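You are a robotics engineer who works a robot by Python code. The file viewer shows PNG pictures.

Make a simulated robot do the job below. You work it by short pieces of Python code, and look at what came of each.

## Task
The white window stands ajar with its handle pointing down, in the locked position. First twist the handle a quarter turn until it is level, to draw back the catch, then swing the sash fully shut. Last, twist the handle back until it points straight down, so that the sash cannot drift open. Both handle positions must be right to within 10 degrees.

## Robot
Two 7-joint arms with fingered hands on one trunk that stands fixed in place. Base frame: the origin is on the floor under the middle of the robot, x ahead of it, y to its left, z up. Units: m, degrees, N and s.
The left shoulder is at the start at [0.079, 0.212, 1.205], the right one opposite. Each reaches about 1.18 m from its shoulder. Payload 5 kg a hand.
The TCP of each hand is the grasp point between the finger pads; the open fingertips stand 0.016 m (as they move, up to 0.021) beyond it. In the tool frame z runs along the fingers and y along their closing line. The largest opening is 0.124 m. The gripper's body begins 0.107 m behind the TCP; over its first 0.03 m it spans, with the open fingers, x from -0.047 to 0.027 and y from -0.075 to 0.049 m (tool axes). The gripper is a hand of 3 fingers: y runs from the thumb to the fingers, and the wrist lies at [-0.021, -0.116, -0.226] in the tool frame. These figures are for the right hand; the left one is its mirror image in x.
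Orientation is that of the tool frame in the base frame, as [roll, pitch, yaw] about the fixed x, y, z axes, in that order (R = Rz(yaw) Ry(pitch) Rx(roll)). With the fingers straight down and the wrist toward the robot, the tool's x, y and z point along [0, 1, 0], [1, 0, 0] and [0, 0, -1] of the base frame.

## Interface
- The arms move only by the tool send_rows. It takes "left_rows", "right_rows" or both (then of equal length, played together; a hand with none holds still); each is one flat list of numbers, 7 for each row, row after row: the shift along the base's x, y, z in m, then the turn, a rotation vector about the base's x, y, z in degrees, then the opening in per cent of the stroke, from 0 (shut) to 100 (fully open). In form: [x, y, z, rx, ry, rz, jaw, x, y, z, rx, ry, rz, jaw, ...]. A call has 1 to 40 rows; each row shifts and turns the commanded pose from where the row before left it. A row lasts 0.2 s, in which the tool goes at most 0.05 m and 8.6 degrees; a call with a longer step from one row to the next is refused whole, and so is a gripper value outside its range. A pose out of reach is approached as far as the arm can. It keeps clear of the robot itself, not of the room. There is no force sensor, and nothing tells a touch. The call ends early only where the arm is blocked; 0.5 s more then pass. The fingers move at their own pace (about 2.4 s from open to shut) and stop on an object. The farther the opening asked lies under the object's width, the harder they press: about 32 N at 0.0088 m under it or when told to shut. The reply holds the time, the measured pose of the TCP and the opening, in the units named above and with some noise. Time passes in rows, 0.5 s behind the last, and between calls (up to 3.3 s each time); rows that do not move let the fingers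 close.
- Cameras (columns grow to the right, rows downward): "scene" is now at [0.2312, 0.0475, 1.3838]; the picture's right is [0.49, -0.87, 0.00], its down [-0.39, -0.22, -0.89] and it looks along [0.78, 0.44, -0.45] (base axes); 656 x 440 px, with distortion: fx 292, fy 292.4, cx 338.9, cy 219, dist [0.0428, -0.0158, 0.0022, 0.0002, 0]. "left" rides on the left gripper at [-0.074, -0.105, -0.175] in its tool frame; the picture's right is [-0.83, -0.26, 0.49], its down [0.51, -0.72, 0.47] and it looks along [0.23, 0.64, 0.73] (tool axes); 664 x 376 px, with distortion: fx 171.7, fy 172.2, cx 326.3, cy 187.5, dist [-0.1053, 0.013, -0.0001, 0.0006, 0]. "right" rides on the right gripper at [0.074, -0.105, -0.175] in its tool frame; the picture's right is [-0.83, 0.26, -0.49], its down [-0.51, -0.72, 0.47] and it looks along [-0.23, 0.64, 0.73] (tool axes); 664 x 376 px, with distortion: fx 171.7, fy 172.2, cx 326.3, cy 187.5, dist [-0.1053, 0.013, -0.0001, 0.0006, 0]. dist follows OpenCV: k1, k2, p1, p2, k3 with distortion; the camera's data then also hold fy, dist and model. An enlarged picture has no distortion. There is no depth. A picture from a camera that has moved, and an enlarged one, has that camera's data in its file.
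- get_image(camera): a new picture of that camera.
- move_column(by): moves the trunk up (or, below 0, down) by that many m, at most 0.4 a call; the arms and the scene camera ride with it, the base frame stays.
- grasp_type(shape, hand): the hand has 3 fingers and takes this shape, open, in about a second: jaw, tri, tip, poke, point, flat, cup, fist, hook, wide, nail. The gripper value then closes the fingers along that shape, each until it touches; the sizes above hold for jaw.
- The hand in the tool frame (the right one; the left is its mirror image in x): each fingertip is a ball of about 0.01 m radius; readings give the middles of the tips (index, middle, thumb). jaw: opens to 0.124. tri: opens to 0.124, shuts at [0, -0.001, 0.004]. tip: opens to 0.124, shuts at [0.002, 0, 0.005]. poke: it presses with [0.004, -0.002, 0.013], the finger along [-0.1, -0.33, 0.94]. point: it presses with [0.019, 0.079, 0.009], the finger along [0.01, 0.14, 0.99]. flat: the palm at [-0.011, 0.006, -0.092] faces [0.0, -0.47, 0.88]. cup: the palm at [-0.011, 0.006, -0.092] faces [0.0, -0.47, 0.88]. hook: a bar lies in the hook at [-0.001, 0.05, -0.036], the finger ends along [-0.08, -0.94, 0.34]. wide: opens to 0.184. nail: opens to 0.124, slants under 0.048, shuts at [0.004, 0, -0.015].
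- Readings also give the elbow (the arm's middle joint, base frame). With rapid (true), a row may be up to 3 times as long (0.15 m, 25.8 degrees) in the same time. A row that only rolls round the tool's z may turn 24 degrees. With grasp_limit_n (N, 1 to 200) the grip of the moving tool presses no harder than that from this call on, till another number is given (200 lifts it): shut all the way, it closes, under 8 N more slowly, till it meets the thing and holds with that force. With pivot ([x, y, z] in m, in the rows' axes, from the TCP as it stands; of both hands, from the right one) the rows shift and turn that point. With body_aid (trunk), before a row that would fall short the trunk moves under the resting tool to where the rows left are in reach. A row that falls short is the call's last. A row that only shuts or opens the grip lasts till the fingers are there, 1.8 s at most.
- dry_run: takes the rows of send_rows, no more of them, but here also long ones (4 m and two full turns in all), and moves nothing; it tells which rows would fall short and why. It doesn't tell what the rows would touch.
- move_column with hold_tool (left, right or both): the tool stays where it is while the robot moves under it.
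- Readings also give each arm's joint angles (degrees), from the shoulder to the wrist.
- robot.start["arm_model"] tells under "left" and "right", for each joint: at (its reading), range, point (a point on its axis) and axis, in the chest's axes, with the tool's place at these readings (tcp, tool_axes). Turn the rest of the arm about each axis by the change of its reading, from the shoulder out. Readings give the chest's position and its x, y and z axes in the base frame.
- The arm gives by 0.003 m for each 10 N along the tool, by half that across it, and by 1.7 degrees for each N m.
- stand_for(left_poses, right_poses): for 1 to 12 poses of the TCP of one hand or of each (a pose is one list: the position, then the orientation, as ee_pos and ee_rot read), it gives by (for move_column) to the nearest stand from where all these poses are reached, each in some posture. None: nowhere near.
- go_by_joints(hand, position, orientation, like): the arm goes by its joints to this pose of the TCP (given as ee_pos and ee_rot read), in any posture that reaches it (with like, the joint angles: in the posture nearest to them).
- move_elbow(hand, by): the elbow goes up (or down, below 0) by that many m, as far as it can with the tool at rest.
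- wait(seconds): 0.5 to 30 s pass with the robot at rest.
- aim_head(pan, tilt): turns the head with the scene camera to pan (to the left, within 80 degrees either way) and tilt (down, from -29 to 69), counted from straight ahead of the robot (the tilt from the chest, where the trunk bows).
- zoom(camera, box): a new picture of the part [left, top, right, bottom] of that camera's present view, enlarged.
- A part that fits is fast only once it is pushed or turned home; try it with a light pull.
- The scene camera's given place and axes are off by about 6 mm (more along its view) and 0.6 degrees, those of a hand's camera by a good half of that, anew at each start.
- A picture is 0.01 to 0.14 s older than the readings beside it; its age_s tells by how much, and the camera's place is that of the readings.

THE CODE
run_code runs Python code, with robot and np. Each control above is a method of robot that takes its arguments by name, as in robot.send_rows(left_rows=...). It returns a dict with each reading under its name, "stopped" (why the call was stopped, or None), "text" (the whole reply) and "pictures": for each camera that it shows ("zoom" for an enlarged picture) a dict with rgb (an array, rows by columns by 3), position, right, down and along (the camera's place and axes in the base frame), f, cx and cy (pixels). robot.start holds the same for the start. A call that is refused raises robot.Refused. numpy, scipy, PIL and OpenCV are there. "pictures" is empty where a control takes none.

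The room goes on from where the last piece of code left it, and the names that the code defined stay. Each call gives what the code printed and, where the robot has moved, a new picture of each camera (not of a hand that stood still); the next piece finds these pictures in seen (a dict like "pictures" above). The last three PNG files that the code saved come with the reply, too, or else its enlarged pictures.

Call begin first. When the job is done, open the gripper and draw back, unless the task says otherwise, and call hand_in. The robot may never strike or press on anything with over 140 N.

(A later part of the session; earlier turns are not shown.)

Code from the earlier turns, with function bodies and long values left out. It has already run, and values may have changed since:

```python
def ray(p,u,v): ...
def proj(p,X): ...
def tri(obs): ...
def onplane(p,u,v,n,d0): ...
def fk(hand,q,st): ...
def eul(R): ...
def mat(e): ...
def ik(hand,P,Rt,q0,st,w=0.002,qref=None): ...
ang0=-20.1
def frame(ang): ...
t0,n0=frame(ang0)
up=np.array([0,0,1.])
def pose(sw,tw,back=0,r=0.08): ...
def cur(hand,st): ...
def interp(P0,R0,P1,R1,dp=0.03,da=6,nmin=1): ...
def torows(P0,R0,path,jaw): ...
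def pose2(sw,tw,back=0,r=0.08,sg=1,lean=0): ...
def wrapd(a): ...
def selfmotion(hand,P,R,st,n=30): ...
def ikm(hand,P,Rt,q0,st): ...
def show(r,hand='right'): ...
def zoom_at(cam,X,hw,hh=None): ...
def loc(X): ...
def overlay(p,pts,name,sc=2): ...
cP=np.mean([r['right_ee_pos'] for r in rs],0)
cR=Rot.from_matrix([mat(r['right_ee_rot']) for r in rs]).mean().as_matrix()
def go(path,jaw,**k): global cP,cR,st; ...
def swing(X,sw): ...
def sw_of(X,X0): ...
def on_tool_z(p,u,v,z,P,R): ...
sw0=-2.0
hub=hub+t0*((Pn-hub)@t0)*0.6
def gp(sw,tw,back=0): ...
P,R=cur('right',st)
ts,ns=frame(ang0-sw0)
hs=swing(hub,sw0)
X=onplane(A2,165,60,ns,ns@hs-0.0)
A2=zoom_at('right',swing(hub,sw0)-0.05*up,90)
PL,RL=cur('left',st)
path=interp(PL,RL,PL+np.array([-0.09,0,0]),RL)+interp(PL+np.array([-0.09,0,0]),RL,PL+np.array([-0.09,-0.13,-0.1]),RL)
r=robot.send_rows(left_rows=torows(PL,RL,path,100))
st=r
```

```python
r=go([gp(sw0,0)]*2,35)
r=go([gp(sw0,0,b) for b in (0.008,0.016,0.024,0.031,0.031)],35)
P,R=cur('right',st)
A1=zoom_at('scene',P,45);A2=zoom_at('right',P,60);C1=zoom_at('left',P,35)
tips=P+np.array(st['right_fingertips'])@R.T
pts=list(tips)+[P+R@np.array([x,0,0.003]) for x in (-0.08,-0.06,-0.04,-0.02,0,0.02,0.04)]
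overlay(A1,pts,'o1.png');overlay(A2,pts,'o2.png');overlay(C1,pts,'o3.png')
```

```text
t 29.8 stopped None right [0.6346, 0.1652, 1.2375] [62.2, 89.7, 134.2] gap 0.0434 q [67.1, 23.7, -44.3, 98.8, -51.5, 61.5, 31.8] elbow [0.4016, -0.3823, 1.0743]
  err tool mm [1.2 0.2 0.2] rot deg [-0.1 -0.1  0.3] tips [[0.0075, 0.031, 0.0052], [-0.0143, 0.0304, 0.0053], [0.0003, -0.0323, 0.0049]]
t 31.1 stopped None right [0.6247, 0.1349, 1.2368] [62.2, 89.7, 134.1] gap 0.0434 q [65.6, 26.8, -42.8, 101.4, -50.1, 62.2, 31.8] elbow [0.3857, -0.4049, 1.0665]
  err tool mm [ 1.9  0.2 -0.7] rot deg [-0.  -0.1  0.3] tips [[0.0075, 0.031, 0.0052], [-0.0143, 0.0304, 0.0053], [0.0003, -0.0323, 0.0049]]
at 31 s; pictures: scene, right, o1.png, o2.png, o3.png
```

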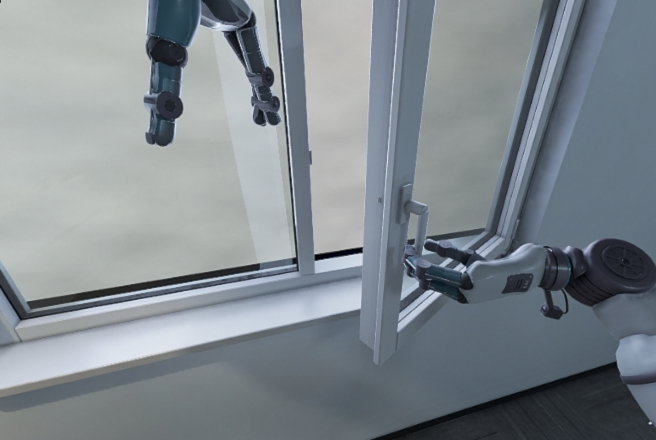

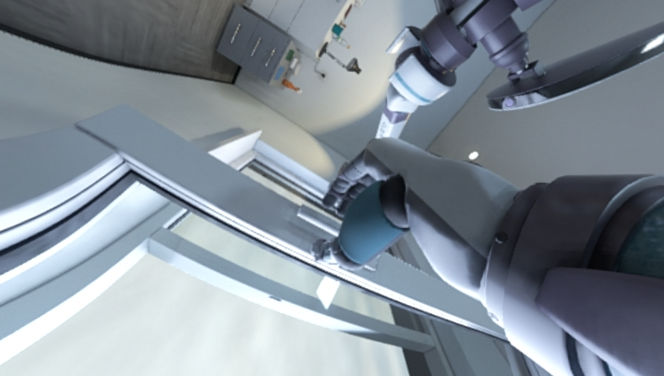

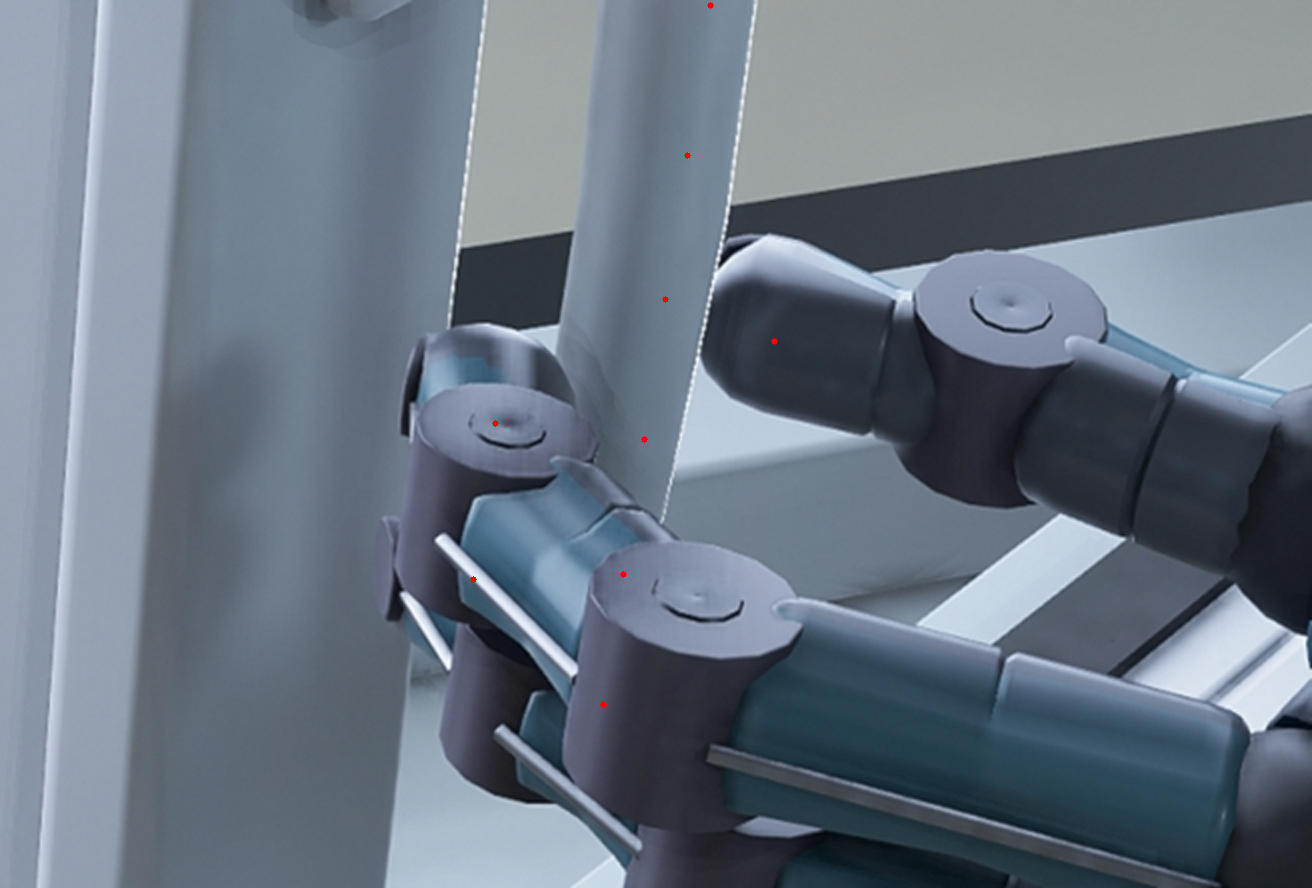

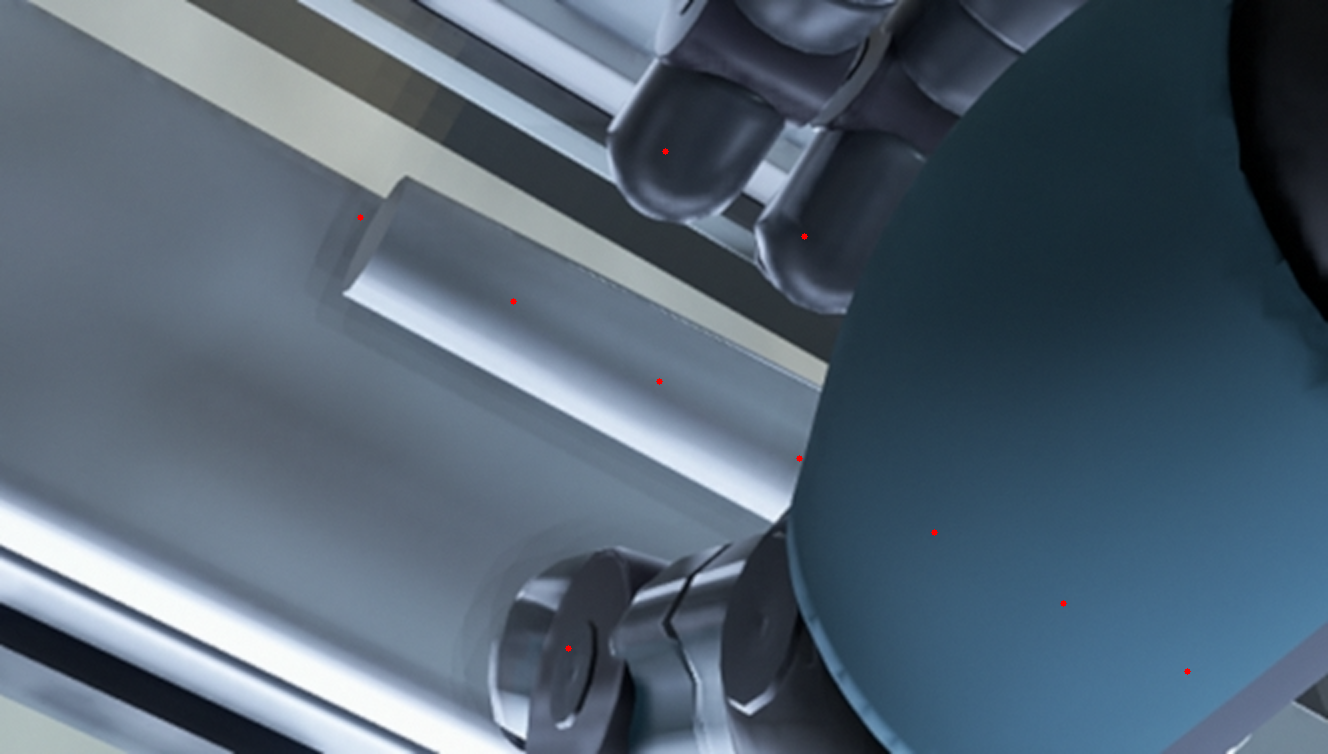

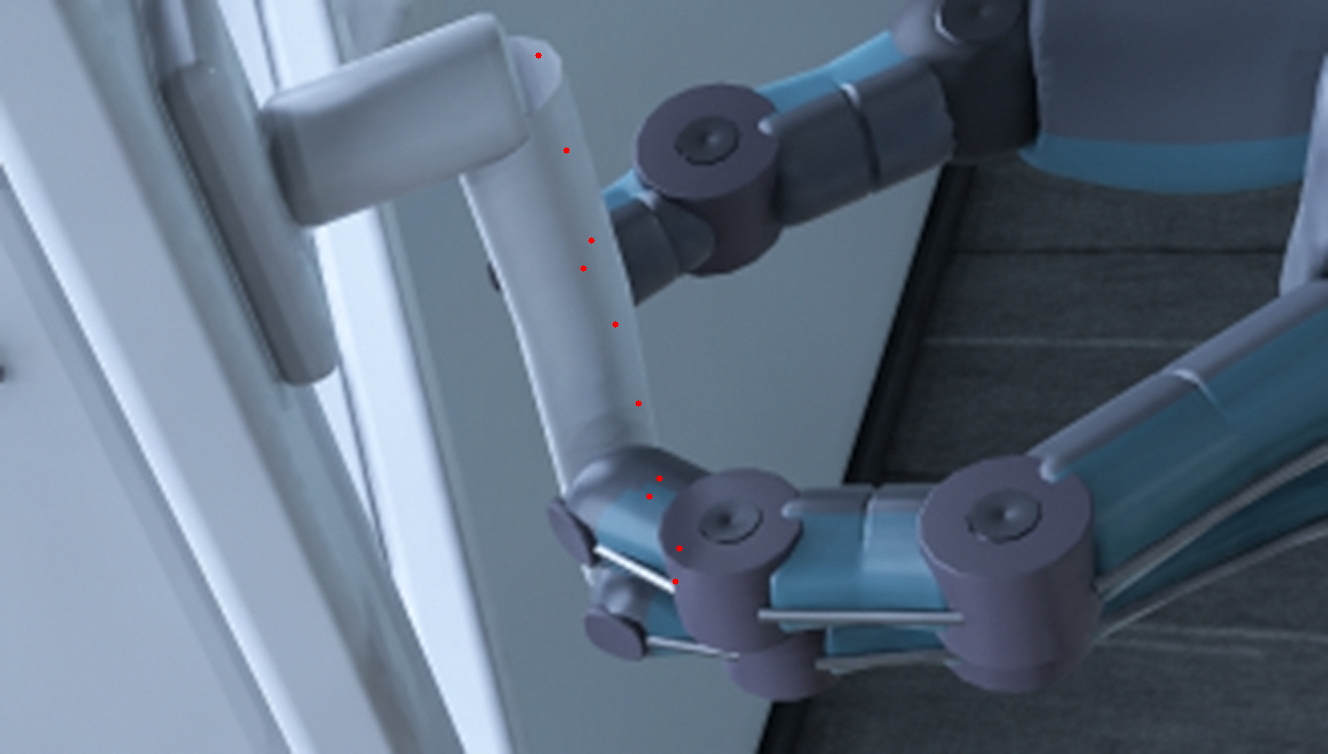

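```python
bk=0.030
r=go([gp(sw0,0,bk)]*2,20)
r=go([gp(sw0,0,bk)]*3,0,grasp_limit_n=14)
P,R=cur('right',st)
A1=zoom_at('scene',P,45);A2=zoom_at('right',P,60);C1=zoom_at('left',P,35)
```

```text
t 31.9 stopped None right [0.6247, 0.1363, 1.2369] [72.0, 89.5, 143.9] gap 0.028 q [65.7, 26.6, -42.9, 101.3, -50.2, 62.2, 31.8] elbow [0.3865, -0.4025, 1.0709]
  err tool mm [ 1.8  0.6 -0.4] rot deg [-0.  -0.2  0.5] tips [[0.0083, 0.0218, 0.0045], [-0.0155, 0.0226, 0.0042], [0.0005, -0.0241, 0.0028]]
t 33.5 stopped None right [0.6236, 0.137, 1.239] [72.0, 89.5, 144.0] gap 0.0136 q [65.6, 26.6, -42.9, 101.3, -50.1, 62.2, 31.9] elbow [0.3865, -0.4025, 1.0709]
  err tool mm [-0.3  1.9 -0.1] rot deg [-0.1 -0.2  0.5] tips [[0.0088, 0.0151, 0.0048], [-0.0152, 0.0157, 0.0049], [0.0, -0.0162, 0.0038]]
at 34 s; pictures: scene, right, 092_zoom.png, 094_zoom.png, 096_zoom.png
```

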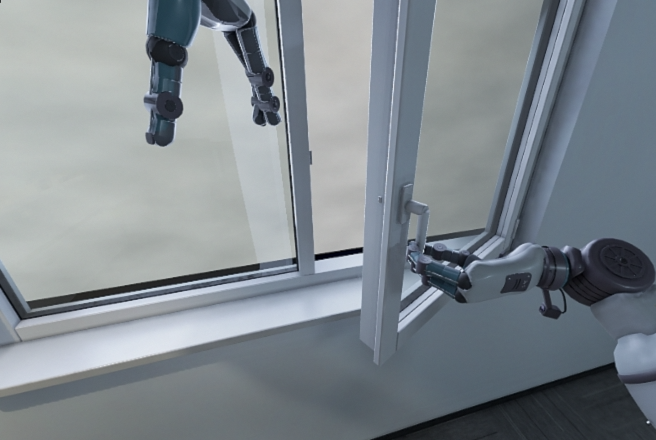

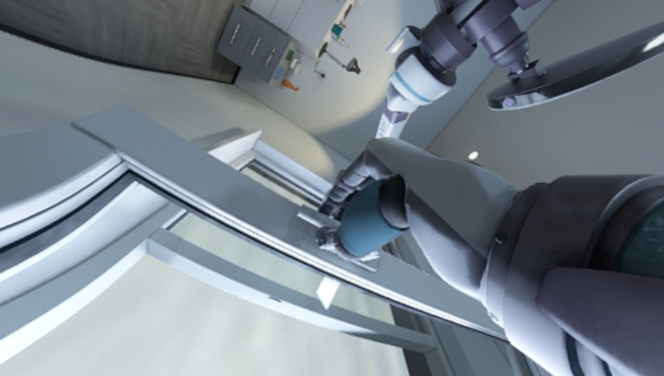

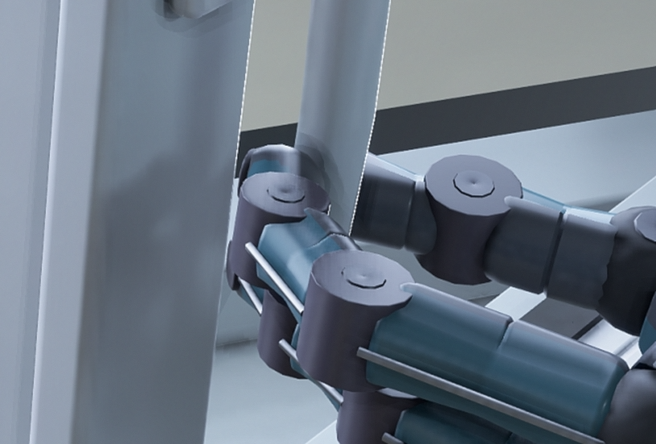

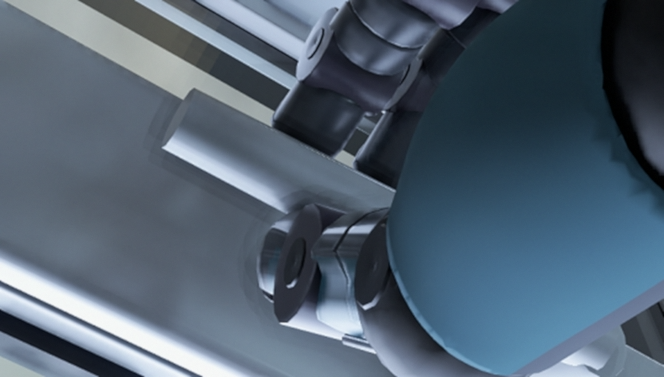

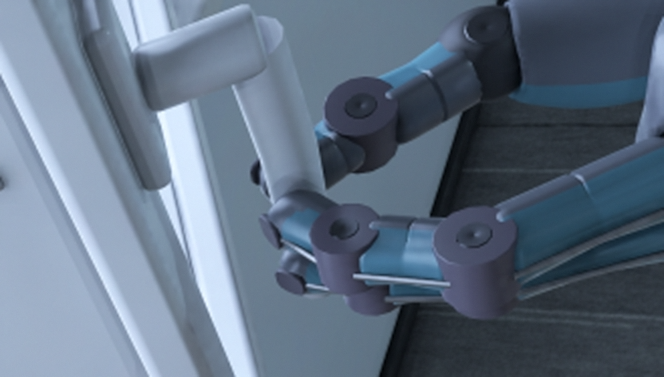

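```python
hub=hub-0.001*t0;gt=0.0
r=go([gp(sw0,0,bk)]*2,0,grasp_limit_n=22)
tw=0
for t in (2,4,6,8,10):
    r=go([gp(sw0,t-1,bk),gp(sw0,t,bk)],0);tw=t
    e=(cur('right',r)[0]-cP)@cR
    if abs(e[1])>0.005: break
P,R=cur('right',st)
A1=zoom_at('scene',swing(hub,sw0)-0.05*up,80);A2=zoom_at('right',P,80);C1=zoom_at('left',P,40)
```

```text
t 34.1 stopped None right [0.6233, 0.1368, 1.2387] [85.0, 89.7, 157.1] gap 0.0117 q [65.6, 26.6, -42.9, 101.5, -50.2, 62.1, 31.9] elbow [0.3865, -0.4025, 1.0709]
  err tool mm [ 0.   0.1 -0.3] rot deg [-0.2 -0.   0.3] tips [[0.0078, 0.0152, 0.0044], [-0.0162, 0.0159, 0.0051], [0.0, -0.0162, 0.0038]]
t 34.7 stopped None right [0.6238, 0.1369, 1.239] [-91.8, 88.7, -19.6] gap 0.0111 q [66.1, 26.7, -43.1, 101.3, -50.8, 62.7, 31.1] elbow [0.3913, -0.4063, 1.074]
  err tool mm [-0.3  2.5 -0.1] rot deg [-0.3  0.   0.7] tips [[0.0076, 0.0153, 0.0055], [-0.0161, 0.0143, 0.0044], [0.0005, -0.0165, 0.0025]]
t 35.3 stopped None right [0.6259, 0.1369, 1.2384] [-91.3, 86.4, -18.9] gap 0.0111 q [66.7, 26.8, -43.3, 101.3, -51.7, 63.3, 30.1] elbow [0.3932, -0.4054, 1.0758]
  err tool mm [0.3 3.4 0.6] rot deg [-0.5  0.   0.4] tips [[0.0092, 0.0164, 0.0056], [-0.0161, 0.0143, 0.0044], [0.0028, -0.0163, 0.0036]]
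t 36.2 stopped None right [0.6271, 0.1356, 1.239] [-88.0, 84.7, -15.6] gap 0.0123 q [67.1, 26.9, -43.4, 101.2, -52.4, 63.7, 29.2] elbow [0.3923, -0.4085, 1.0755]
  err tool mm [-0.3  4.6 -0.3] rot deg [-0.5 -0.2  0.7] tips [[0.0089, 0.0187, 0.0058], [-0.016, 0.0162, 0.0051], [0.0026, -0.0136, 0.0031]]
t 37.2 stopped None right [0.6276, 0.1355, 1.2392] [-90.5, 82.8, -18.2] gap 0.0114 q [67.6, 27.0, -43.6, 101.2, -53.1, 64.2, 28.3] elbow [0.3963, -0.4052, 1.0829]
  err tool mm [-0.7  6.9 -0.2] rot deg [-0.4  0.   0.8] tips [[0.0089, 0.0187, 0.0058], [-0.0148, 0.0168, 0.0051], [0.0026, -0.0136, 0.0031]]
at 37 s; pictures: scene, right, 104_zoom.png, 106_zoom.png, 108_zoom.png
```

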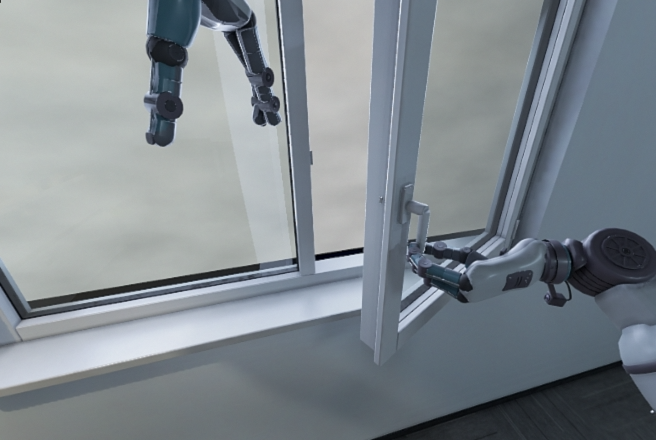

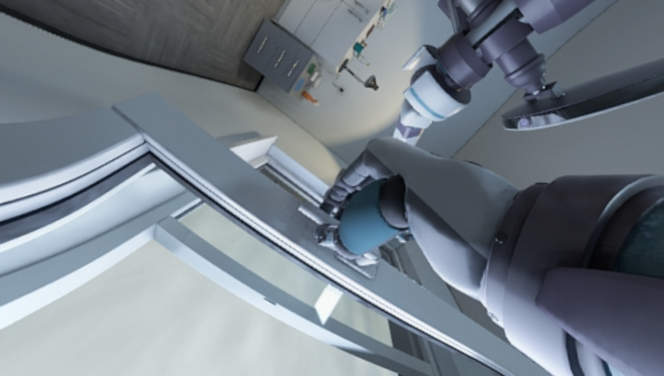

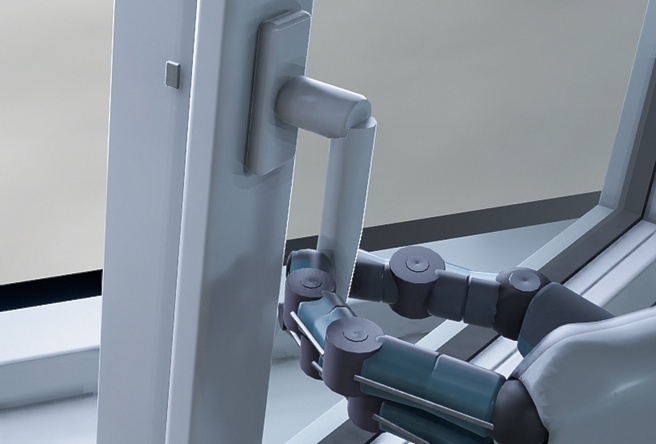

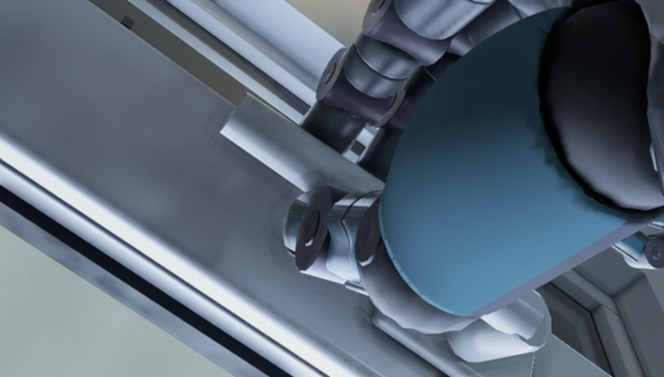

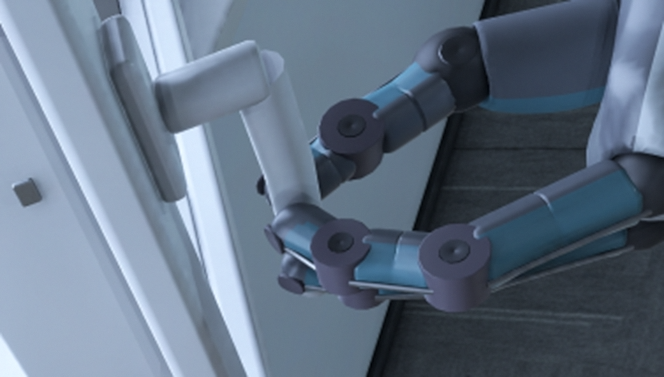

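```python
r=go([gp(sw0,t,bk) for t in (6,4,2,0,0)],0)
for t in (-2,-4,-6,-8,-10):
    r=go([gp(sw0,t+1,bk),gp(sw0,t,bk)],0);tw=t
    e=(cur('right',r)[0]-cP)@cR
    if abs(e[1])>0.005: break
P,R=cur('right',st)
A1=zoom_at('scene',swing(hub,sw0)-0.05*up,80);A2=zoom_at('right',P,80);C1=zoom_at('left',P,40)
```

```text
t 38.6 stopped None right [0.6237, 0.1377, 1.2377] [107.2, 89.5, 179.1] gap 0.0122 q [65.7, 26.7, -43.1, 101.6, -50.3, 61.8, 32.1] elbow [0.3882, -0.4059, 1.071]
  err tool mm [1.  0.  0.6] rot deg [-0.   0.1  0.5] tips [[0.0076, 0.0138, 0.0053], [-0.0149, 0.0151, 0.0055], [-0.0015, -0.0171, 0.0024]]
t 39.3 stopped None right [0.6228, 0.1388, 1.2362] [92.4, 87.8, 164.0] gap 0.0119 q [65.2, 26.8, -43.0, 101.9, -49.7, 61.0, 33.0] elbow [0.3836, -0.4075, 1.0683]
  err tool mm [ 2.5 -1.7  1.4] rot deg [0.3 0.1 0.2] tips [[0.0083, 0.0121, 0.0049], [-0.0148, 0.0143, 0.0051], [-0.0008, -0.0179, 0.0032]]
t 39.9 stopped None right [0.6224, 0.1385, 1.2366] [87.0, 85.9, 158.4] gap 0.0118 q [64.5, 26.6, -42.7, 102.0, -48.8, 60.4, 33.6] elbow [0.3832, -0.4041, 1.0625]
  err tool mm [ 2.  -4.3  1. ] rot deg [ 0.5 -0.2  0.1] tips [[0.0077, 0.0119, 0.0048], [-0.0161, 0.0155, 0.0043], [-0.0019, -0.0188, 0.0025]]
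t 40.7 stopped None right [0.6203, 0.139, 1.2359] [91.9, 83.6, 163.1] gap 0.0108 q [64.1, 26.8, -42.7, 102.4, -48.2, 59.5, 35.1] elbow [0.3784, -0.4026, 1.0587]
  err tool mm [ 2.7 -5.2  0.8] rot deg [0.7 0.1 0.4] tips [[0.0085, 0.0109, 0.0034], [-0.0155, 0.015, 0.005], [-0.0028, -0.0204, 0.0041]]
at 41 s; pictures: scene, right, left, 115_zoom.png, 117_zoom.png, 119_zoom.png
```

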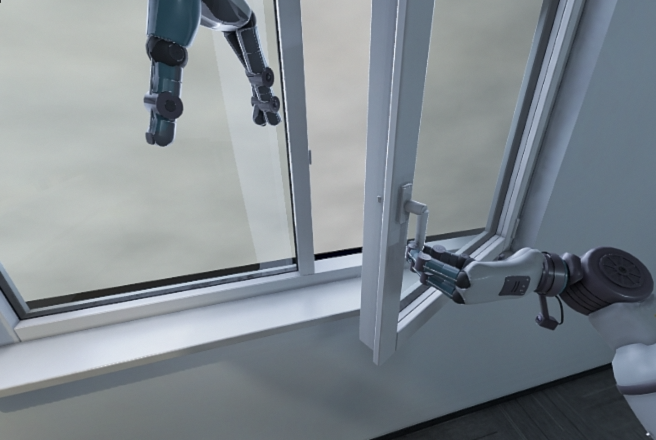

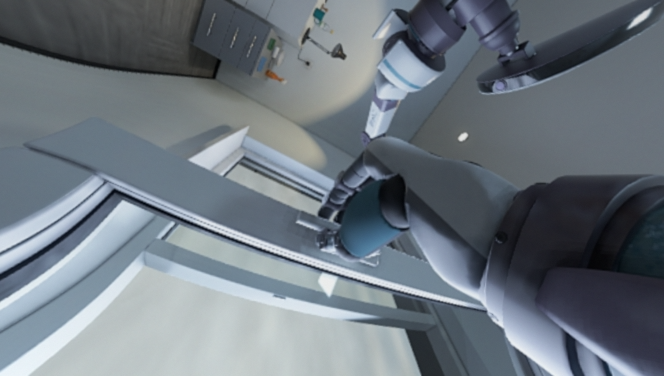

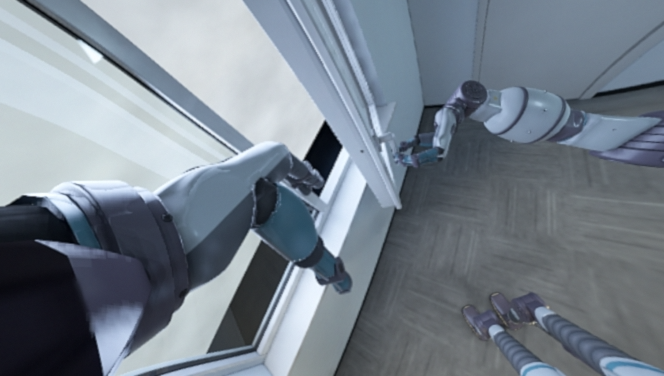

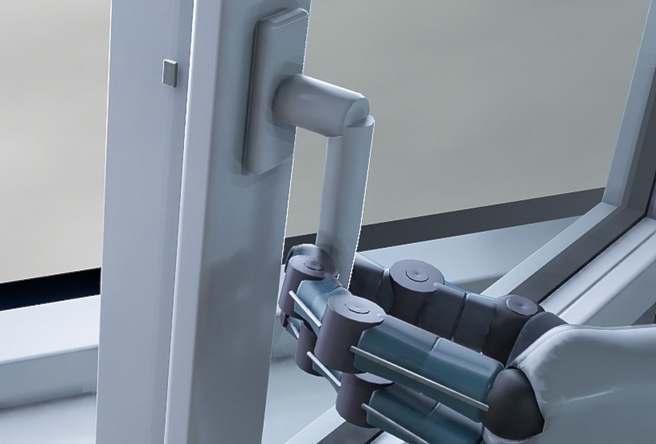

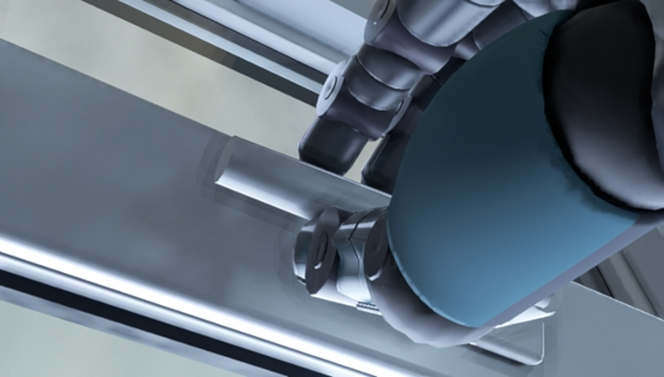

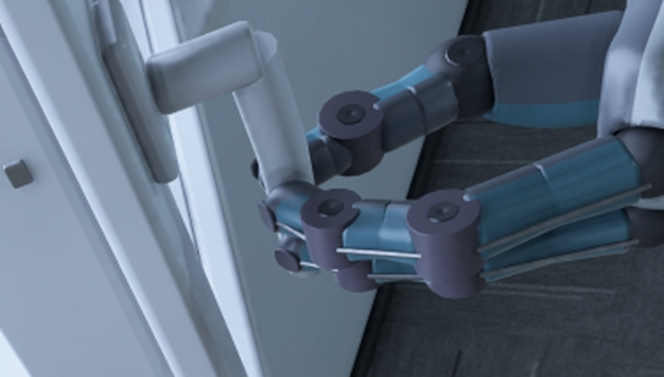

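```python
r=go([gp(sw0,t,bk) for t in (-4,-2,0,0)],0)
r=go([gp(sw0,0,bk)]*2,30)
gz=-0.097
r=go(interp(cP,cR,*gp(sw0,0,bk),nmin=3),30)
r=go([gp(sw0,0,bk)]*4,0,grasp_limit_n=25)
print(r['text'])
P,R=cur('right',st)
A1=zoom_at('scene',swing(hub,sw0),36);A2=zoom_at('right',P,70);C1=zoom_at('left',P+0.03*up,45)
```

```text
t 41.7 stopped None right [0.6229, 0.1372, 1.2378] [99.5, 89.5, 171.3] gap 0.0114 q [65.7, 26.8, -43.1, 101.6, -50.2, 61.7, 32.1] elbow [0.3867, -0.4071, 1.0678]
  err tool mm [ 0.9  0.6 -0.1] rot deg [0.1 0.1 0.5] tips [[0.0091, 0.0129, 0.005], [-0.015, 0.0139, 0.005], [-0.0004, -0.0181, 0.0029]]
t 43.3 stopped None right [0.624, 0.1373, 1.237] [99.5, 89.6, 171.3] gap 0.0364 q [65.7, 26.8, -43.1, 101.7, -50.3, 61.6, 32.1] elbow [0.3879, -0.4079, 1.0725]
  err tool mm [ 1.7 -0.4  0.3] rot deg [0.1 0.1 0.4] tips [[0.0084, 0.0286, 0.0051], [-0.0149, 0.0277, 0.0052], [0.0001, -0.0287, 0.0026]]
t 44.3 stopped None right [0.6246, 0.1372, 1.2228] [85.4, 89.6, 157.1] gap 0.0364 q [64.5, 26.8, -43.3, 101.3, -50.4, 61.9, 30.6] elbow [0.3821, -0.4066, 1.0629]
  err tool mm [ 0.2 -1.   0.4] rot deg [ 0.2 -0.   0.4] tips [[0.0084, 0.0286, 0.0051], [-0.0149, 0.0277, 0.0052], [0.0001, -0.0287, 0.0026]]
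t 46.1 stopped None right [0.6225, 0.1379, 1.2223] [99.7, 89.7, 171.5] gap 0.0105 q [64.6, 26.8, -43.3, 101.3, -50.4, 61.9, 30.6] elbow [0.3839, -0.4057, 1.0657]
  err tool mm [0.7 1.2 0.5] rot deg [0.1 0.1 0.3] tips [[0.0087, 0.0142, 0.0048], [-0.0151, 0.014, 0.0051], [0.0011, -0.0165, 0.0028]]
time: 46.1
left_ee_pos: [0.402, 0.3231, 1.4769]
left_ee_rot: [180.0, -0.1, 90.0]
left_finger_gap: 0.1238
left_shape: jaw
left_fingertips: [[-0.0093, 0.0706, 0.0042], [0.0161, 0.0726, 0.0049], [0.0004, -0.072, 0.0019]]
left_joint angles: [37.1, 115.3, 25.4, 129.1, 113.5, -80.6, 46.3]
left_elbow: [-0.0076, 0.6376, 1.5508]
right_ee_pos: [0.6225, 0.1379, 1.2223]
right_ee_rot: [99.7, 89.7, 171.5]
right_finger_gap: 0.0105
right_shape: jaw
right_fingertips: [[0.0087, 0.0142, 0.0048], [-0.0151, 0.014, 0.0051], [0.0011, -0.0165, 0.0028]]
right_joint angles: [64.6, 26.8, -43.3, 101.3, -50.4, 61.9, 30.6]
right_elbow: [0.3839, -0.4057, 1.0657]
right joints allow a turn about the tool's z of: [290.0, -150.0]
trunk travel left (down, up): [-0.52, 0.043]
chest position: [0.0179, 0.0005, 1.3418]
chest axes: [[0.9602, 0.0, -0.2794], [0.0, 1.0, 0.0], [0.2794, 0.0, 0.9602]]
head pan, tilt: [29.3, 26.6]
at 46 s; pictures: scene, right, 126_zoom.png, 128_zoom.png, 130_zoom.png
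```

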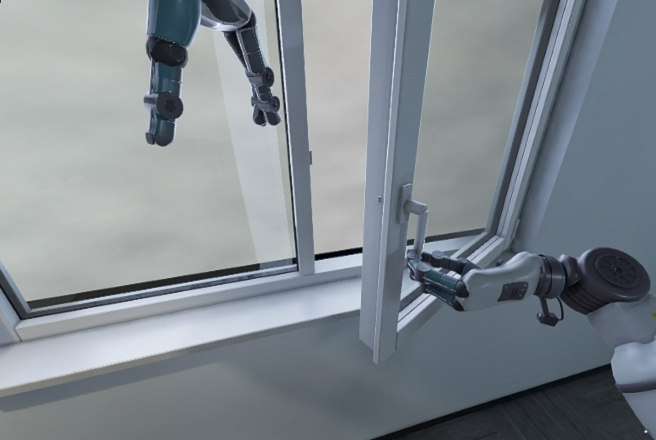

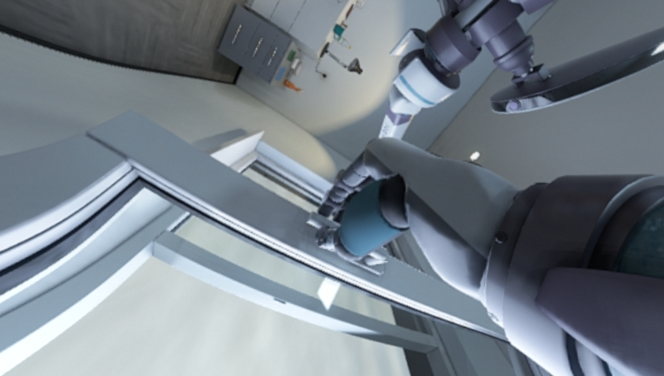

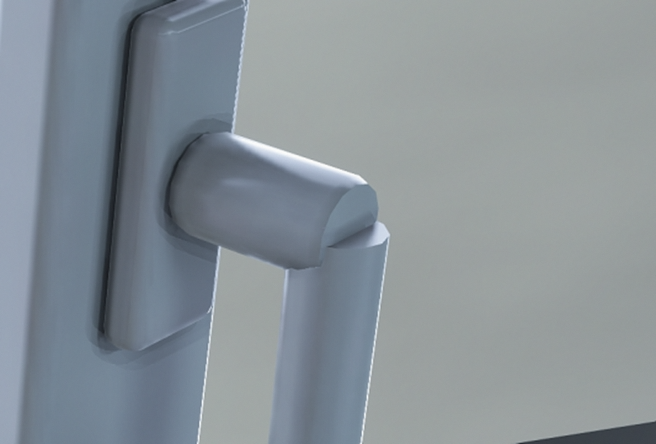

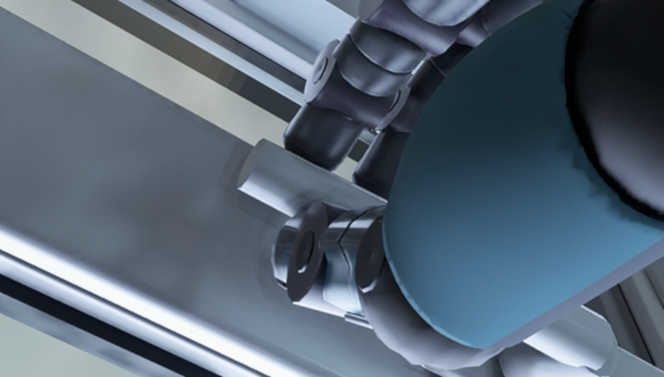

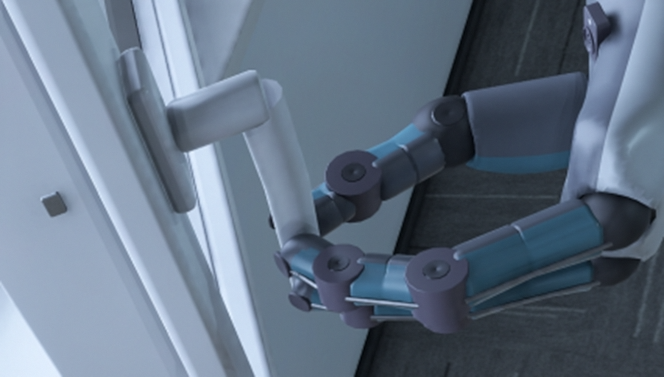

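```python
def lever_ang(r,sw):
    P,R=cur('right',r);tp=np.array(r['right_fingertips'])
    y=((tp[0,1]+tp[1,1])/2+tp[2,1])/2+0.0008
    X=swing(P+R@np.array([0,y,0.004]),-sw)-hub
    return np.degrees(np.arctan2(X@t0,-X[2])),np.hypot(X@t0,X[2])
print(lever_ang(st,sw0))
for t in (2,4,5.5,7,8,9,10,11,12,14,16):
    r=go([gp(sw0,t-0.7,bk),gp(sw0,t,bk)],0);tw=t
    e=(cur('right',r)[0]-cP)@cR
    print('   cmd',t,'lever',np.round(lever_ang(r,sw0),3))
    if abs(e[1])>0.0078: break
P,R=cur('right',st)
A1=zoom_at('scene',swing(hub,sw0)-0.05*up,80);A2=zoom_at('right',P,80);C1=zoom_at('left',P+0.03*up,45)
```

```text
(np.float64(-0.47794165771930125), np.float64(0.09770899269360656))
t 46.8 stopped None right [0.6229, 0.1377, 1.2225] [-79.5, 88.7, -7.4] gap 0.0103 q [64.9, 26.8, -43.4, 101.1, -50.8, 62.6, 29.5] elbow [0.3822, -0.4058, 1.0657]
  err tool mm [0.4 4.2 0.4] rot deg [-0.2 -0.2  0.7] tips [[0.0087, 0.0142, 0.0048], [-0.0151, 0.014, 0.0051], [0.0011, -0.0157, 0.0031]]
   cmd 2 lever [-0.467  0.097]
t 47.5 stopped None right [0.6241, 0.1368, 1.2218] [-87.7, 86.5, -15.3] gap 0.0103 q [65.6, 26.8, -43.7, 100.8, -51.6, 63.5, 28.4] elbow [0.3838, -0.4065, 1.069]
  err tool mm [ 1.   6.2 -0.1] rot deg [-0.5 -0.2  0.5] tips [[0.0062, 0.0153, 0.0054], [-0.0151, 0.014, 0.0051], [0.0011, -0.0157, 0.0031]]
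   cmd 4 lever [0.193 0.098]
t 48.4 stopped None right [0.6246, 0.1356, 1.2234] [-90.1, 84.7, -17.5] gap 0.0098 q [66.1, 27.0, -43.9, 100.7, -52.3, 64.1, 27.8] elbow [0.3926, -0.4043, 1.0749]
  err tool mm [-0.7  7.8 -1.1] rot deg [-0.7 -0.1  0.2] tips [[0.0084, 0.0173, 0.0059], [-0.015, 0.015, 0.0062], [0.0021, -0.014, 0.0026]]
   cmd 5.5 lever [-0.253  0.097]
t 49.3 stopped None right [0.6257, 0.1363, 1.2242] [-90.1, 83.2, -17.6] gap 0.0099 q [66.4, 27.1, -44.0, 100.7, -52.8, 64.4, 27.0] elbow [0.3916, -0.4065, 1.0732]
  err tool mm [-1.6  9.4 -0.1] rot deg [-0.6 -0.1  0.2] tips [[0.0088, 0.0186, 0.0059], [-0.0154, 0.0156, 0.0058], [0.002, -0.0141, 0.0019]]
   cmd 7 lever [-0.005  0.096]
at 49 s; pictures: scene, right, 137_zoom.png, 139_zoom.png, 141_zoom.png
```

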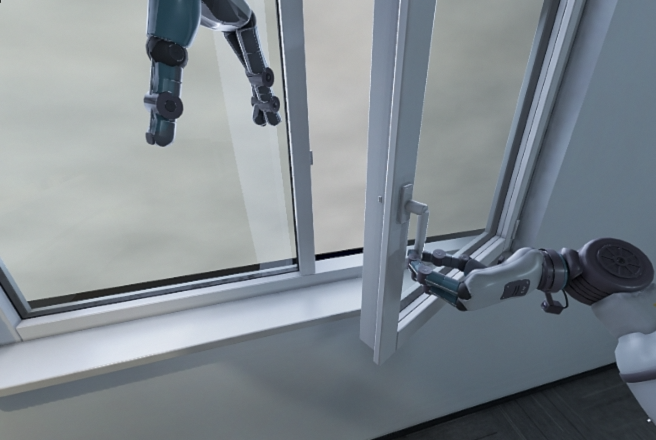

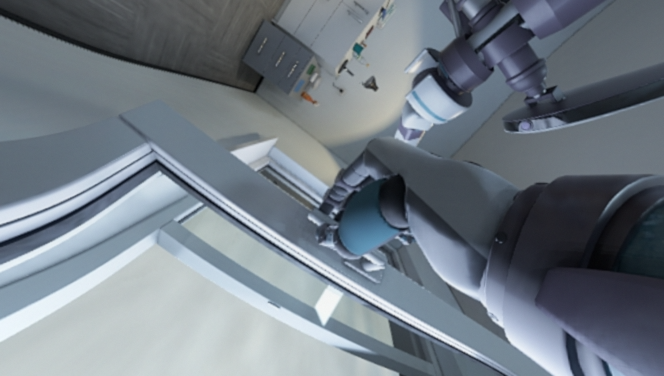

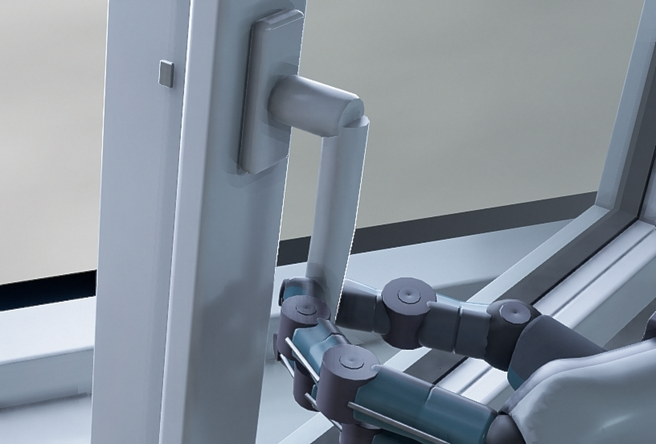

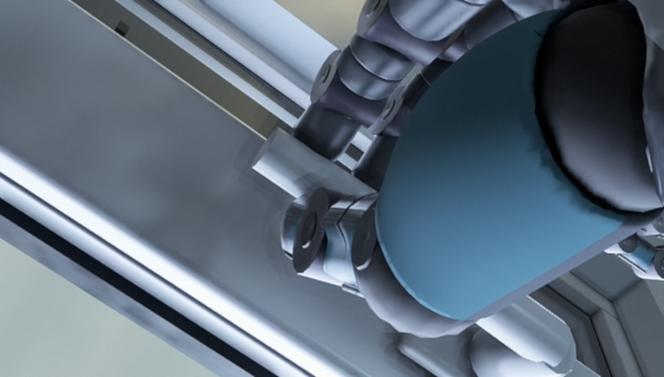

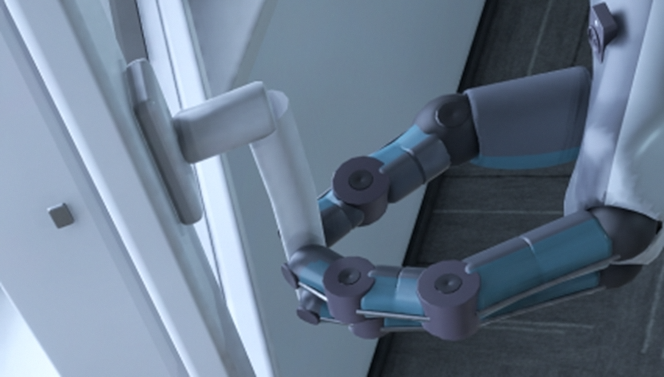

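```python
r=go([gp(sw0,t,bk) for t in (5,3,1,-0.5,-0.5)],0)
for t in (-2,-3.5,-5,-6,-7,-8,-9,-10,-12,-14):
    r=go([gp(sw0,t+0.7,bk),gp(sw0,t,bk)],0);tw=t
    e=(cur('right',r)[0]-cP)@cR
    print('   cmd',t,'lever',np.round(lever_ang(r,sw0),3))
    if abs(e[1])>0.0075: break
P,R=cur('right',st)
A1=zoom_at('scene',swing(hub,sw0)-0.05*up,80);A2=zoom_at('right',P,80);C1=zoom_at('left',P+0.03*up,45)
```

```text
t 50.7 stopped None right [0.6236, 0.1375, 1.222] [97.6, 89.2, 169.1] gap 0.0103 q [64.5, 27.0, -43.4, 101.5, -50.2, 61.7, 30.9] elbow [0.3824, -0.4058, 1.0632]
  err tool mm [ 1.  -0.8  0.4] rot deg [0.4 0.1 0.3] tips [[0.0102, 0.0148, 0.0056], [-0.0154, 0.0156, 0.0058], [0.0, -0.0161, 0.004]]
t 51.3 stopped None right [0.6221, 0.1378, 1.2228] [84.8, 88.0, 156.1] gap 0.0099 q [64.0, 27.0, -43.2, 101.7, -49.7, 61.1, 31.4] elbow [0.3803, -0.4082, 1.061]
  err tool mm [ 0.2 -1.8  0.2] rot deg [ 0.6 -0.2 -0. ] tips [[0.0083, 0.0122, 0.0046], [-0.0153, 0.0139, 0.006], [0.0003, -0.0174, 0.0028]]
   cmd -2 lever [-0.091  0.097]
t 52.2 stopped None right [0.6204, 0.1376, 1.2227] [87.0, 86.5, 158.4] gap 0.0087 q [63.7, 26.9, -43.1, 101.8, -49.1, 60.7, 32.0] elbow [0.3799, -0.408, 1.0563]
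  err tool mm [ 0.3 -2.8 -0.5] rot deg [ 0.5 -0.2 -0. ] tips [[0.0091, 0.0113, 0.0032], [-0.0159, 0.0128, 0.0051], [0.0001, -0.0181, 0.0033]]
   cmd -3.5 lever [-0.511  0.097]
t 54.0 stopped None right [0.6149, 0.1389, 1.221] [88.2, 84.5, 159.9] gap 0.0001 q [62.6, 26.4, -42.3, 102.1, -48.9, 60.7, 33.3] elbow [0.3715, -0.4012, 1.0502]
  err tool mm [ 2.4  0.1 -1. ] rot deg [ 0.2 -0.2  0.5] tips [[0.0087, 0.0063, 0.0038], [-0.0165, 0.0045, 0.0041], [-0.0001, -0.0073, 0.0014]]
   cmd -5 lever [-4.96   0.099]
t 55.4 stopped None right [0.6137, 0.1396, 1.2221] [88.4, 83.9, 160.2] gap 0.0001 q [62.4, 26.4, -42.4, 102.5, -48.8, 60.2, 33.9] elbow [0.3716, -0.4025, 1.0525]
  err tool mm [ 1.4 -0.2 -0.7] rot deg [ 0.1 -0.2  0.1] tips [[0.0119, 0.0045, 0.0041], [-0.0155, 0.0029, 0.0027], [-0.0003, -0.0042, 0.002]]
   cmd -6 lever [-6.215  0.098]
t 56.1 stopped None right [0.6111, 0.1418, 1.2247] [90.0, 82.8, 161.6] gap 0.0001 q [62.2, 26.3, -42.4, 102.6, -48.4, 59.8, 34.5] elbow [0.3696, -0.4028, 1.0508]
  err tool mm [-0.8  1.6  0.6] rot deg [ 0.3 -0.   0.2] tips [[0.0119, 0.0045, 0.0041], [-0.0155, 0.0029, 0.0027], [-0.0003, -0.0042, 0.002]]
   cmd -7 lever [-8.242  0.096]
t 56.6 stopped None right [0.6111, 0.1418, 1.2221] [90.5, 81.9, 162.2] gap 0.0001 q [62.0, 26.3, -42.4, 102.8, -48.1, 59.4, 35.0] elbow [0.3718, -0.4014, 1.0512]
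  err tool mm [ 1.8 -0.5  0.6] rot deg [0.2 0.  0.1] tips [[0.0119, 0.0045, 0.0041], [-0.0155, 0.0029, 0.0027], [-0.0003, -0.0042, 0.002]]
   cmd -8 lever [-8.03   0.099]
t 57.4 stopped None right [0.609, 0.1425, 1.2239] [89.6, 80.8, 161.3] gap 0.0001 q [61.6, 26.2, -42.3, 103.0, -47.7, 59.0, 35.4] elbow [0.3715, -0.401, 1.0454]
  err tool mm [0.3 0.3 0.6] rot deg [ 0.2 -0.1  0.2] tips [[0.0119, 0.0045, 0.0041], [-0.0155, 0.0029, 0.0027], [-0.0003, -0.0042, 0.002]]
   cmd -9 lever [-9.468  0.097]
t 58.0 stopped None right [0.6072, 0.1429, 1.2243] [89.9, 79.8, 161.6] gap 0.0001 q [61.4, 26.2, -42.2, 103.2, -47.3, 58.6, 36.0] elbow [0.368, -0.3992, 1.0444]
  err tool mm [0.3 0.4 0.5] rot deg [ 0.2 -0.1  0.2] tips [[0.0119, 0.0045, 0.0041], [-0.0155, 0.0029, 0.0027], [-0.0003, -0.0042, 0.002]]
   cmd -10 lever [-10.573   0.097]
t 58.7 stopped None right [0.6032, 0.1443, 1.2243] [89.9, 77.6, 161.5] gap 0.0001 q [60.7, 26.1, -42.0, 103.5, -46.5, 57.8, 36.9] elbow [0.3647, -0.4029, 1.0399]
  err tool mm [1.1 1.2 0.5] rot deg [ 0.3 -0.1  0.4] tips [[0.0119, 0.0045, 0.0041], [-0.0155, 0.0029, 0.0027], [-0.0003, -0.0042, 0.002]]
   cmd -12 lever [-13.003   0.098]
t 59.6 stopped None right [0.6013, 0.1444, 1.2242] [89.5, 75.9, 161.3] gap 0.0001 q [60.2, 26.1, -42.0, 104.0, -45.9, 57.0, 37.9] elbow [0.3638, -0.3999, 1.0396]
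  err tool mm [ 1.6 -0.5  0. ] rot deg [ 0.1 -0.1  0.1] tips [[0.0119, 0.0045, 0.0041], [-0.0155, 0.0029, 0.0027], [-0.0003, -0.0042, 0.002]]
   cmd -14 lever [-14.038   0.099]
at 60 s; pictures: scene, right, left, 155_zoom.png, 157_zoom.png, 159_zoom.png
```

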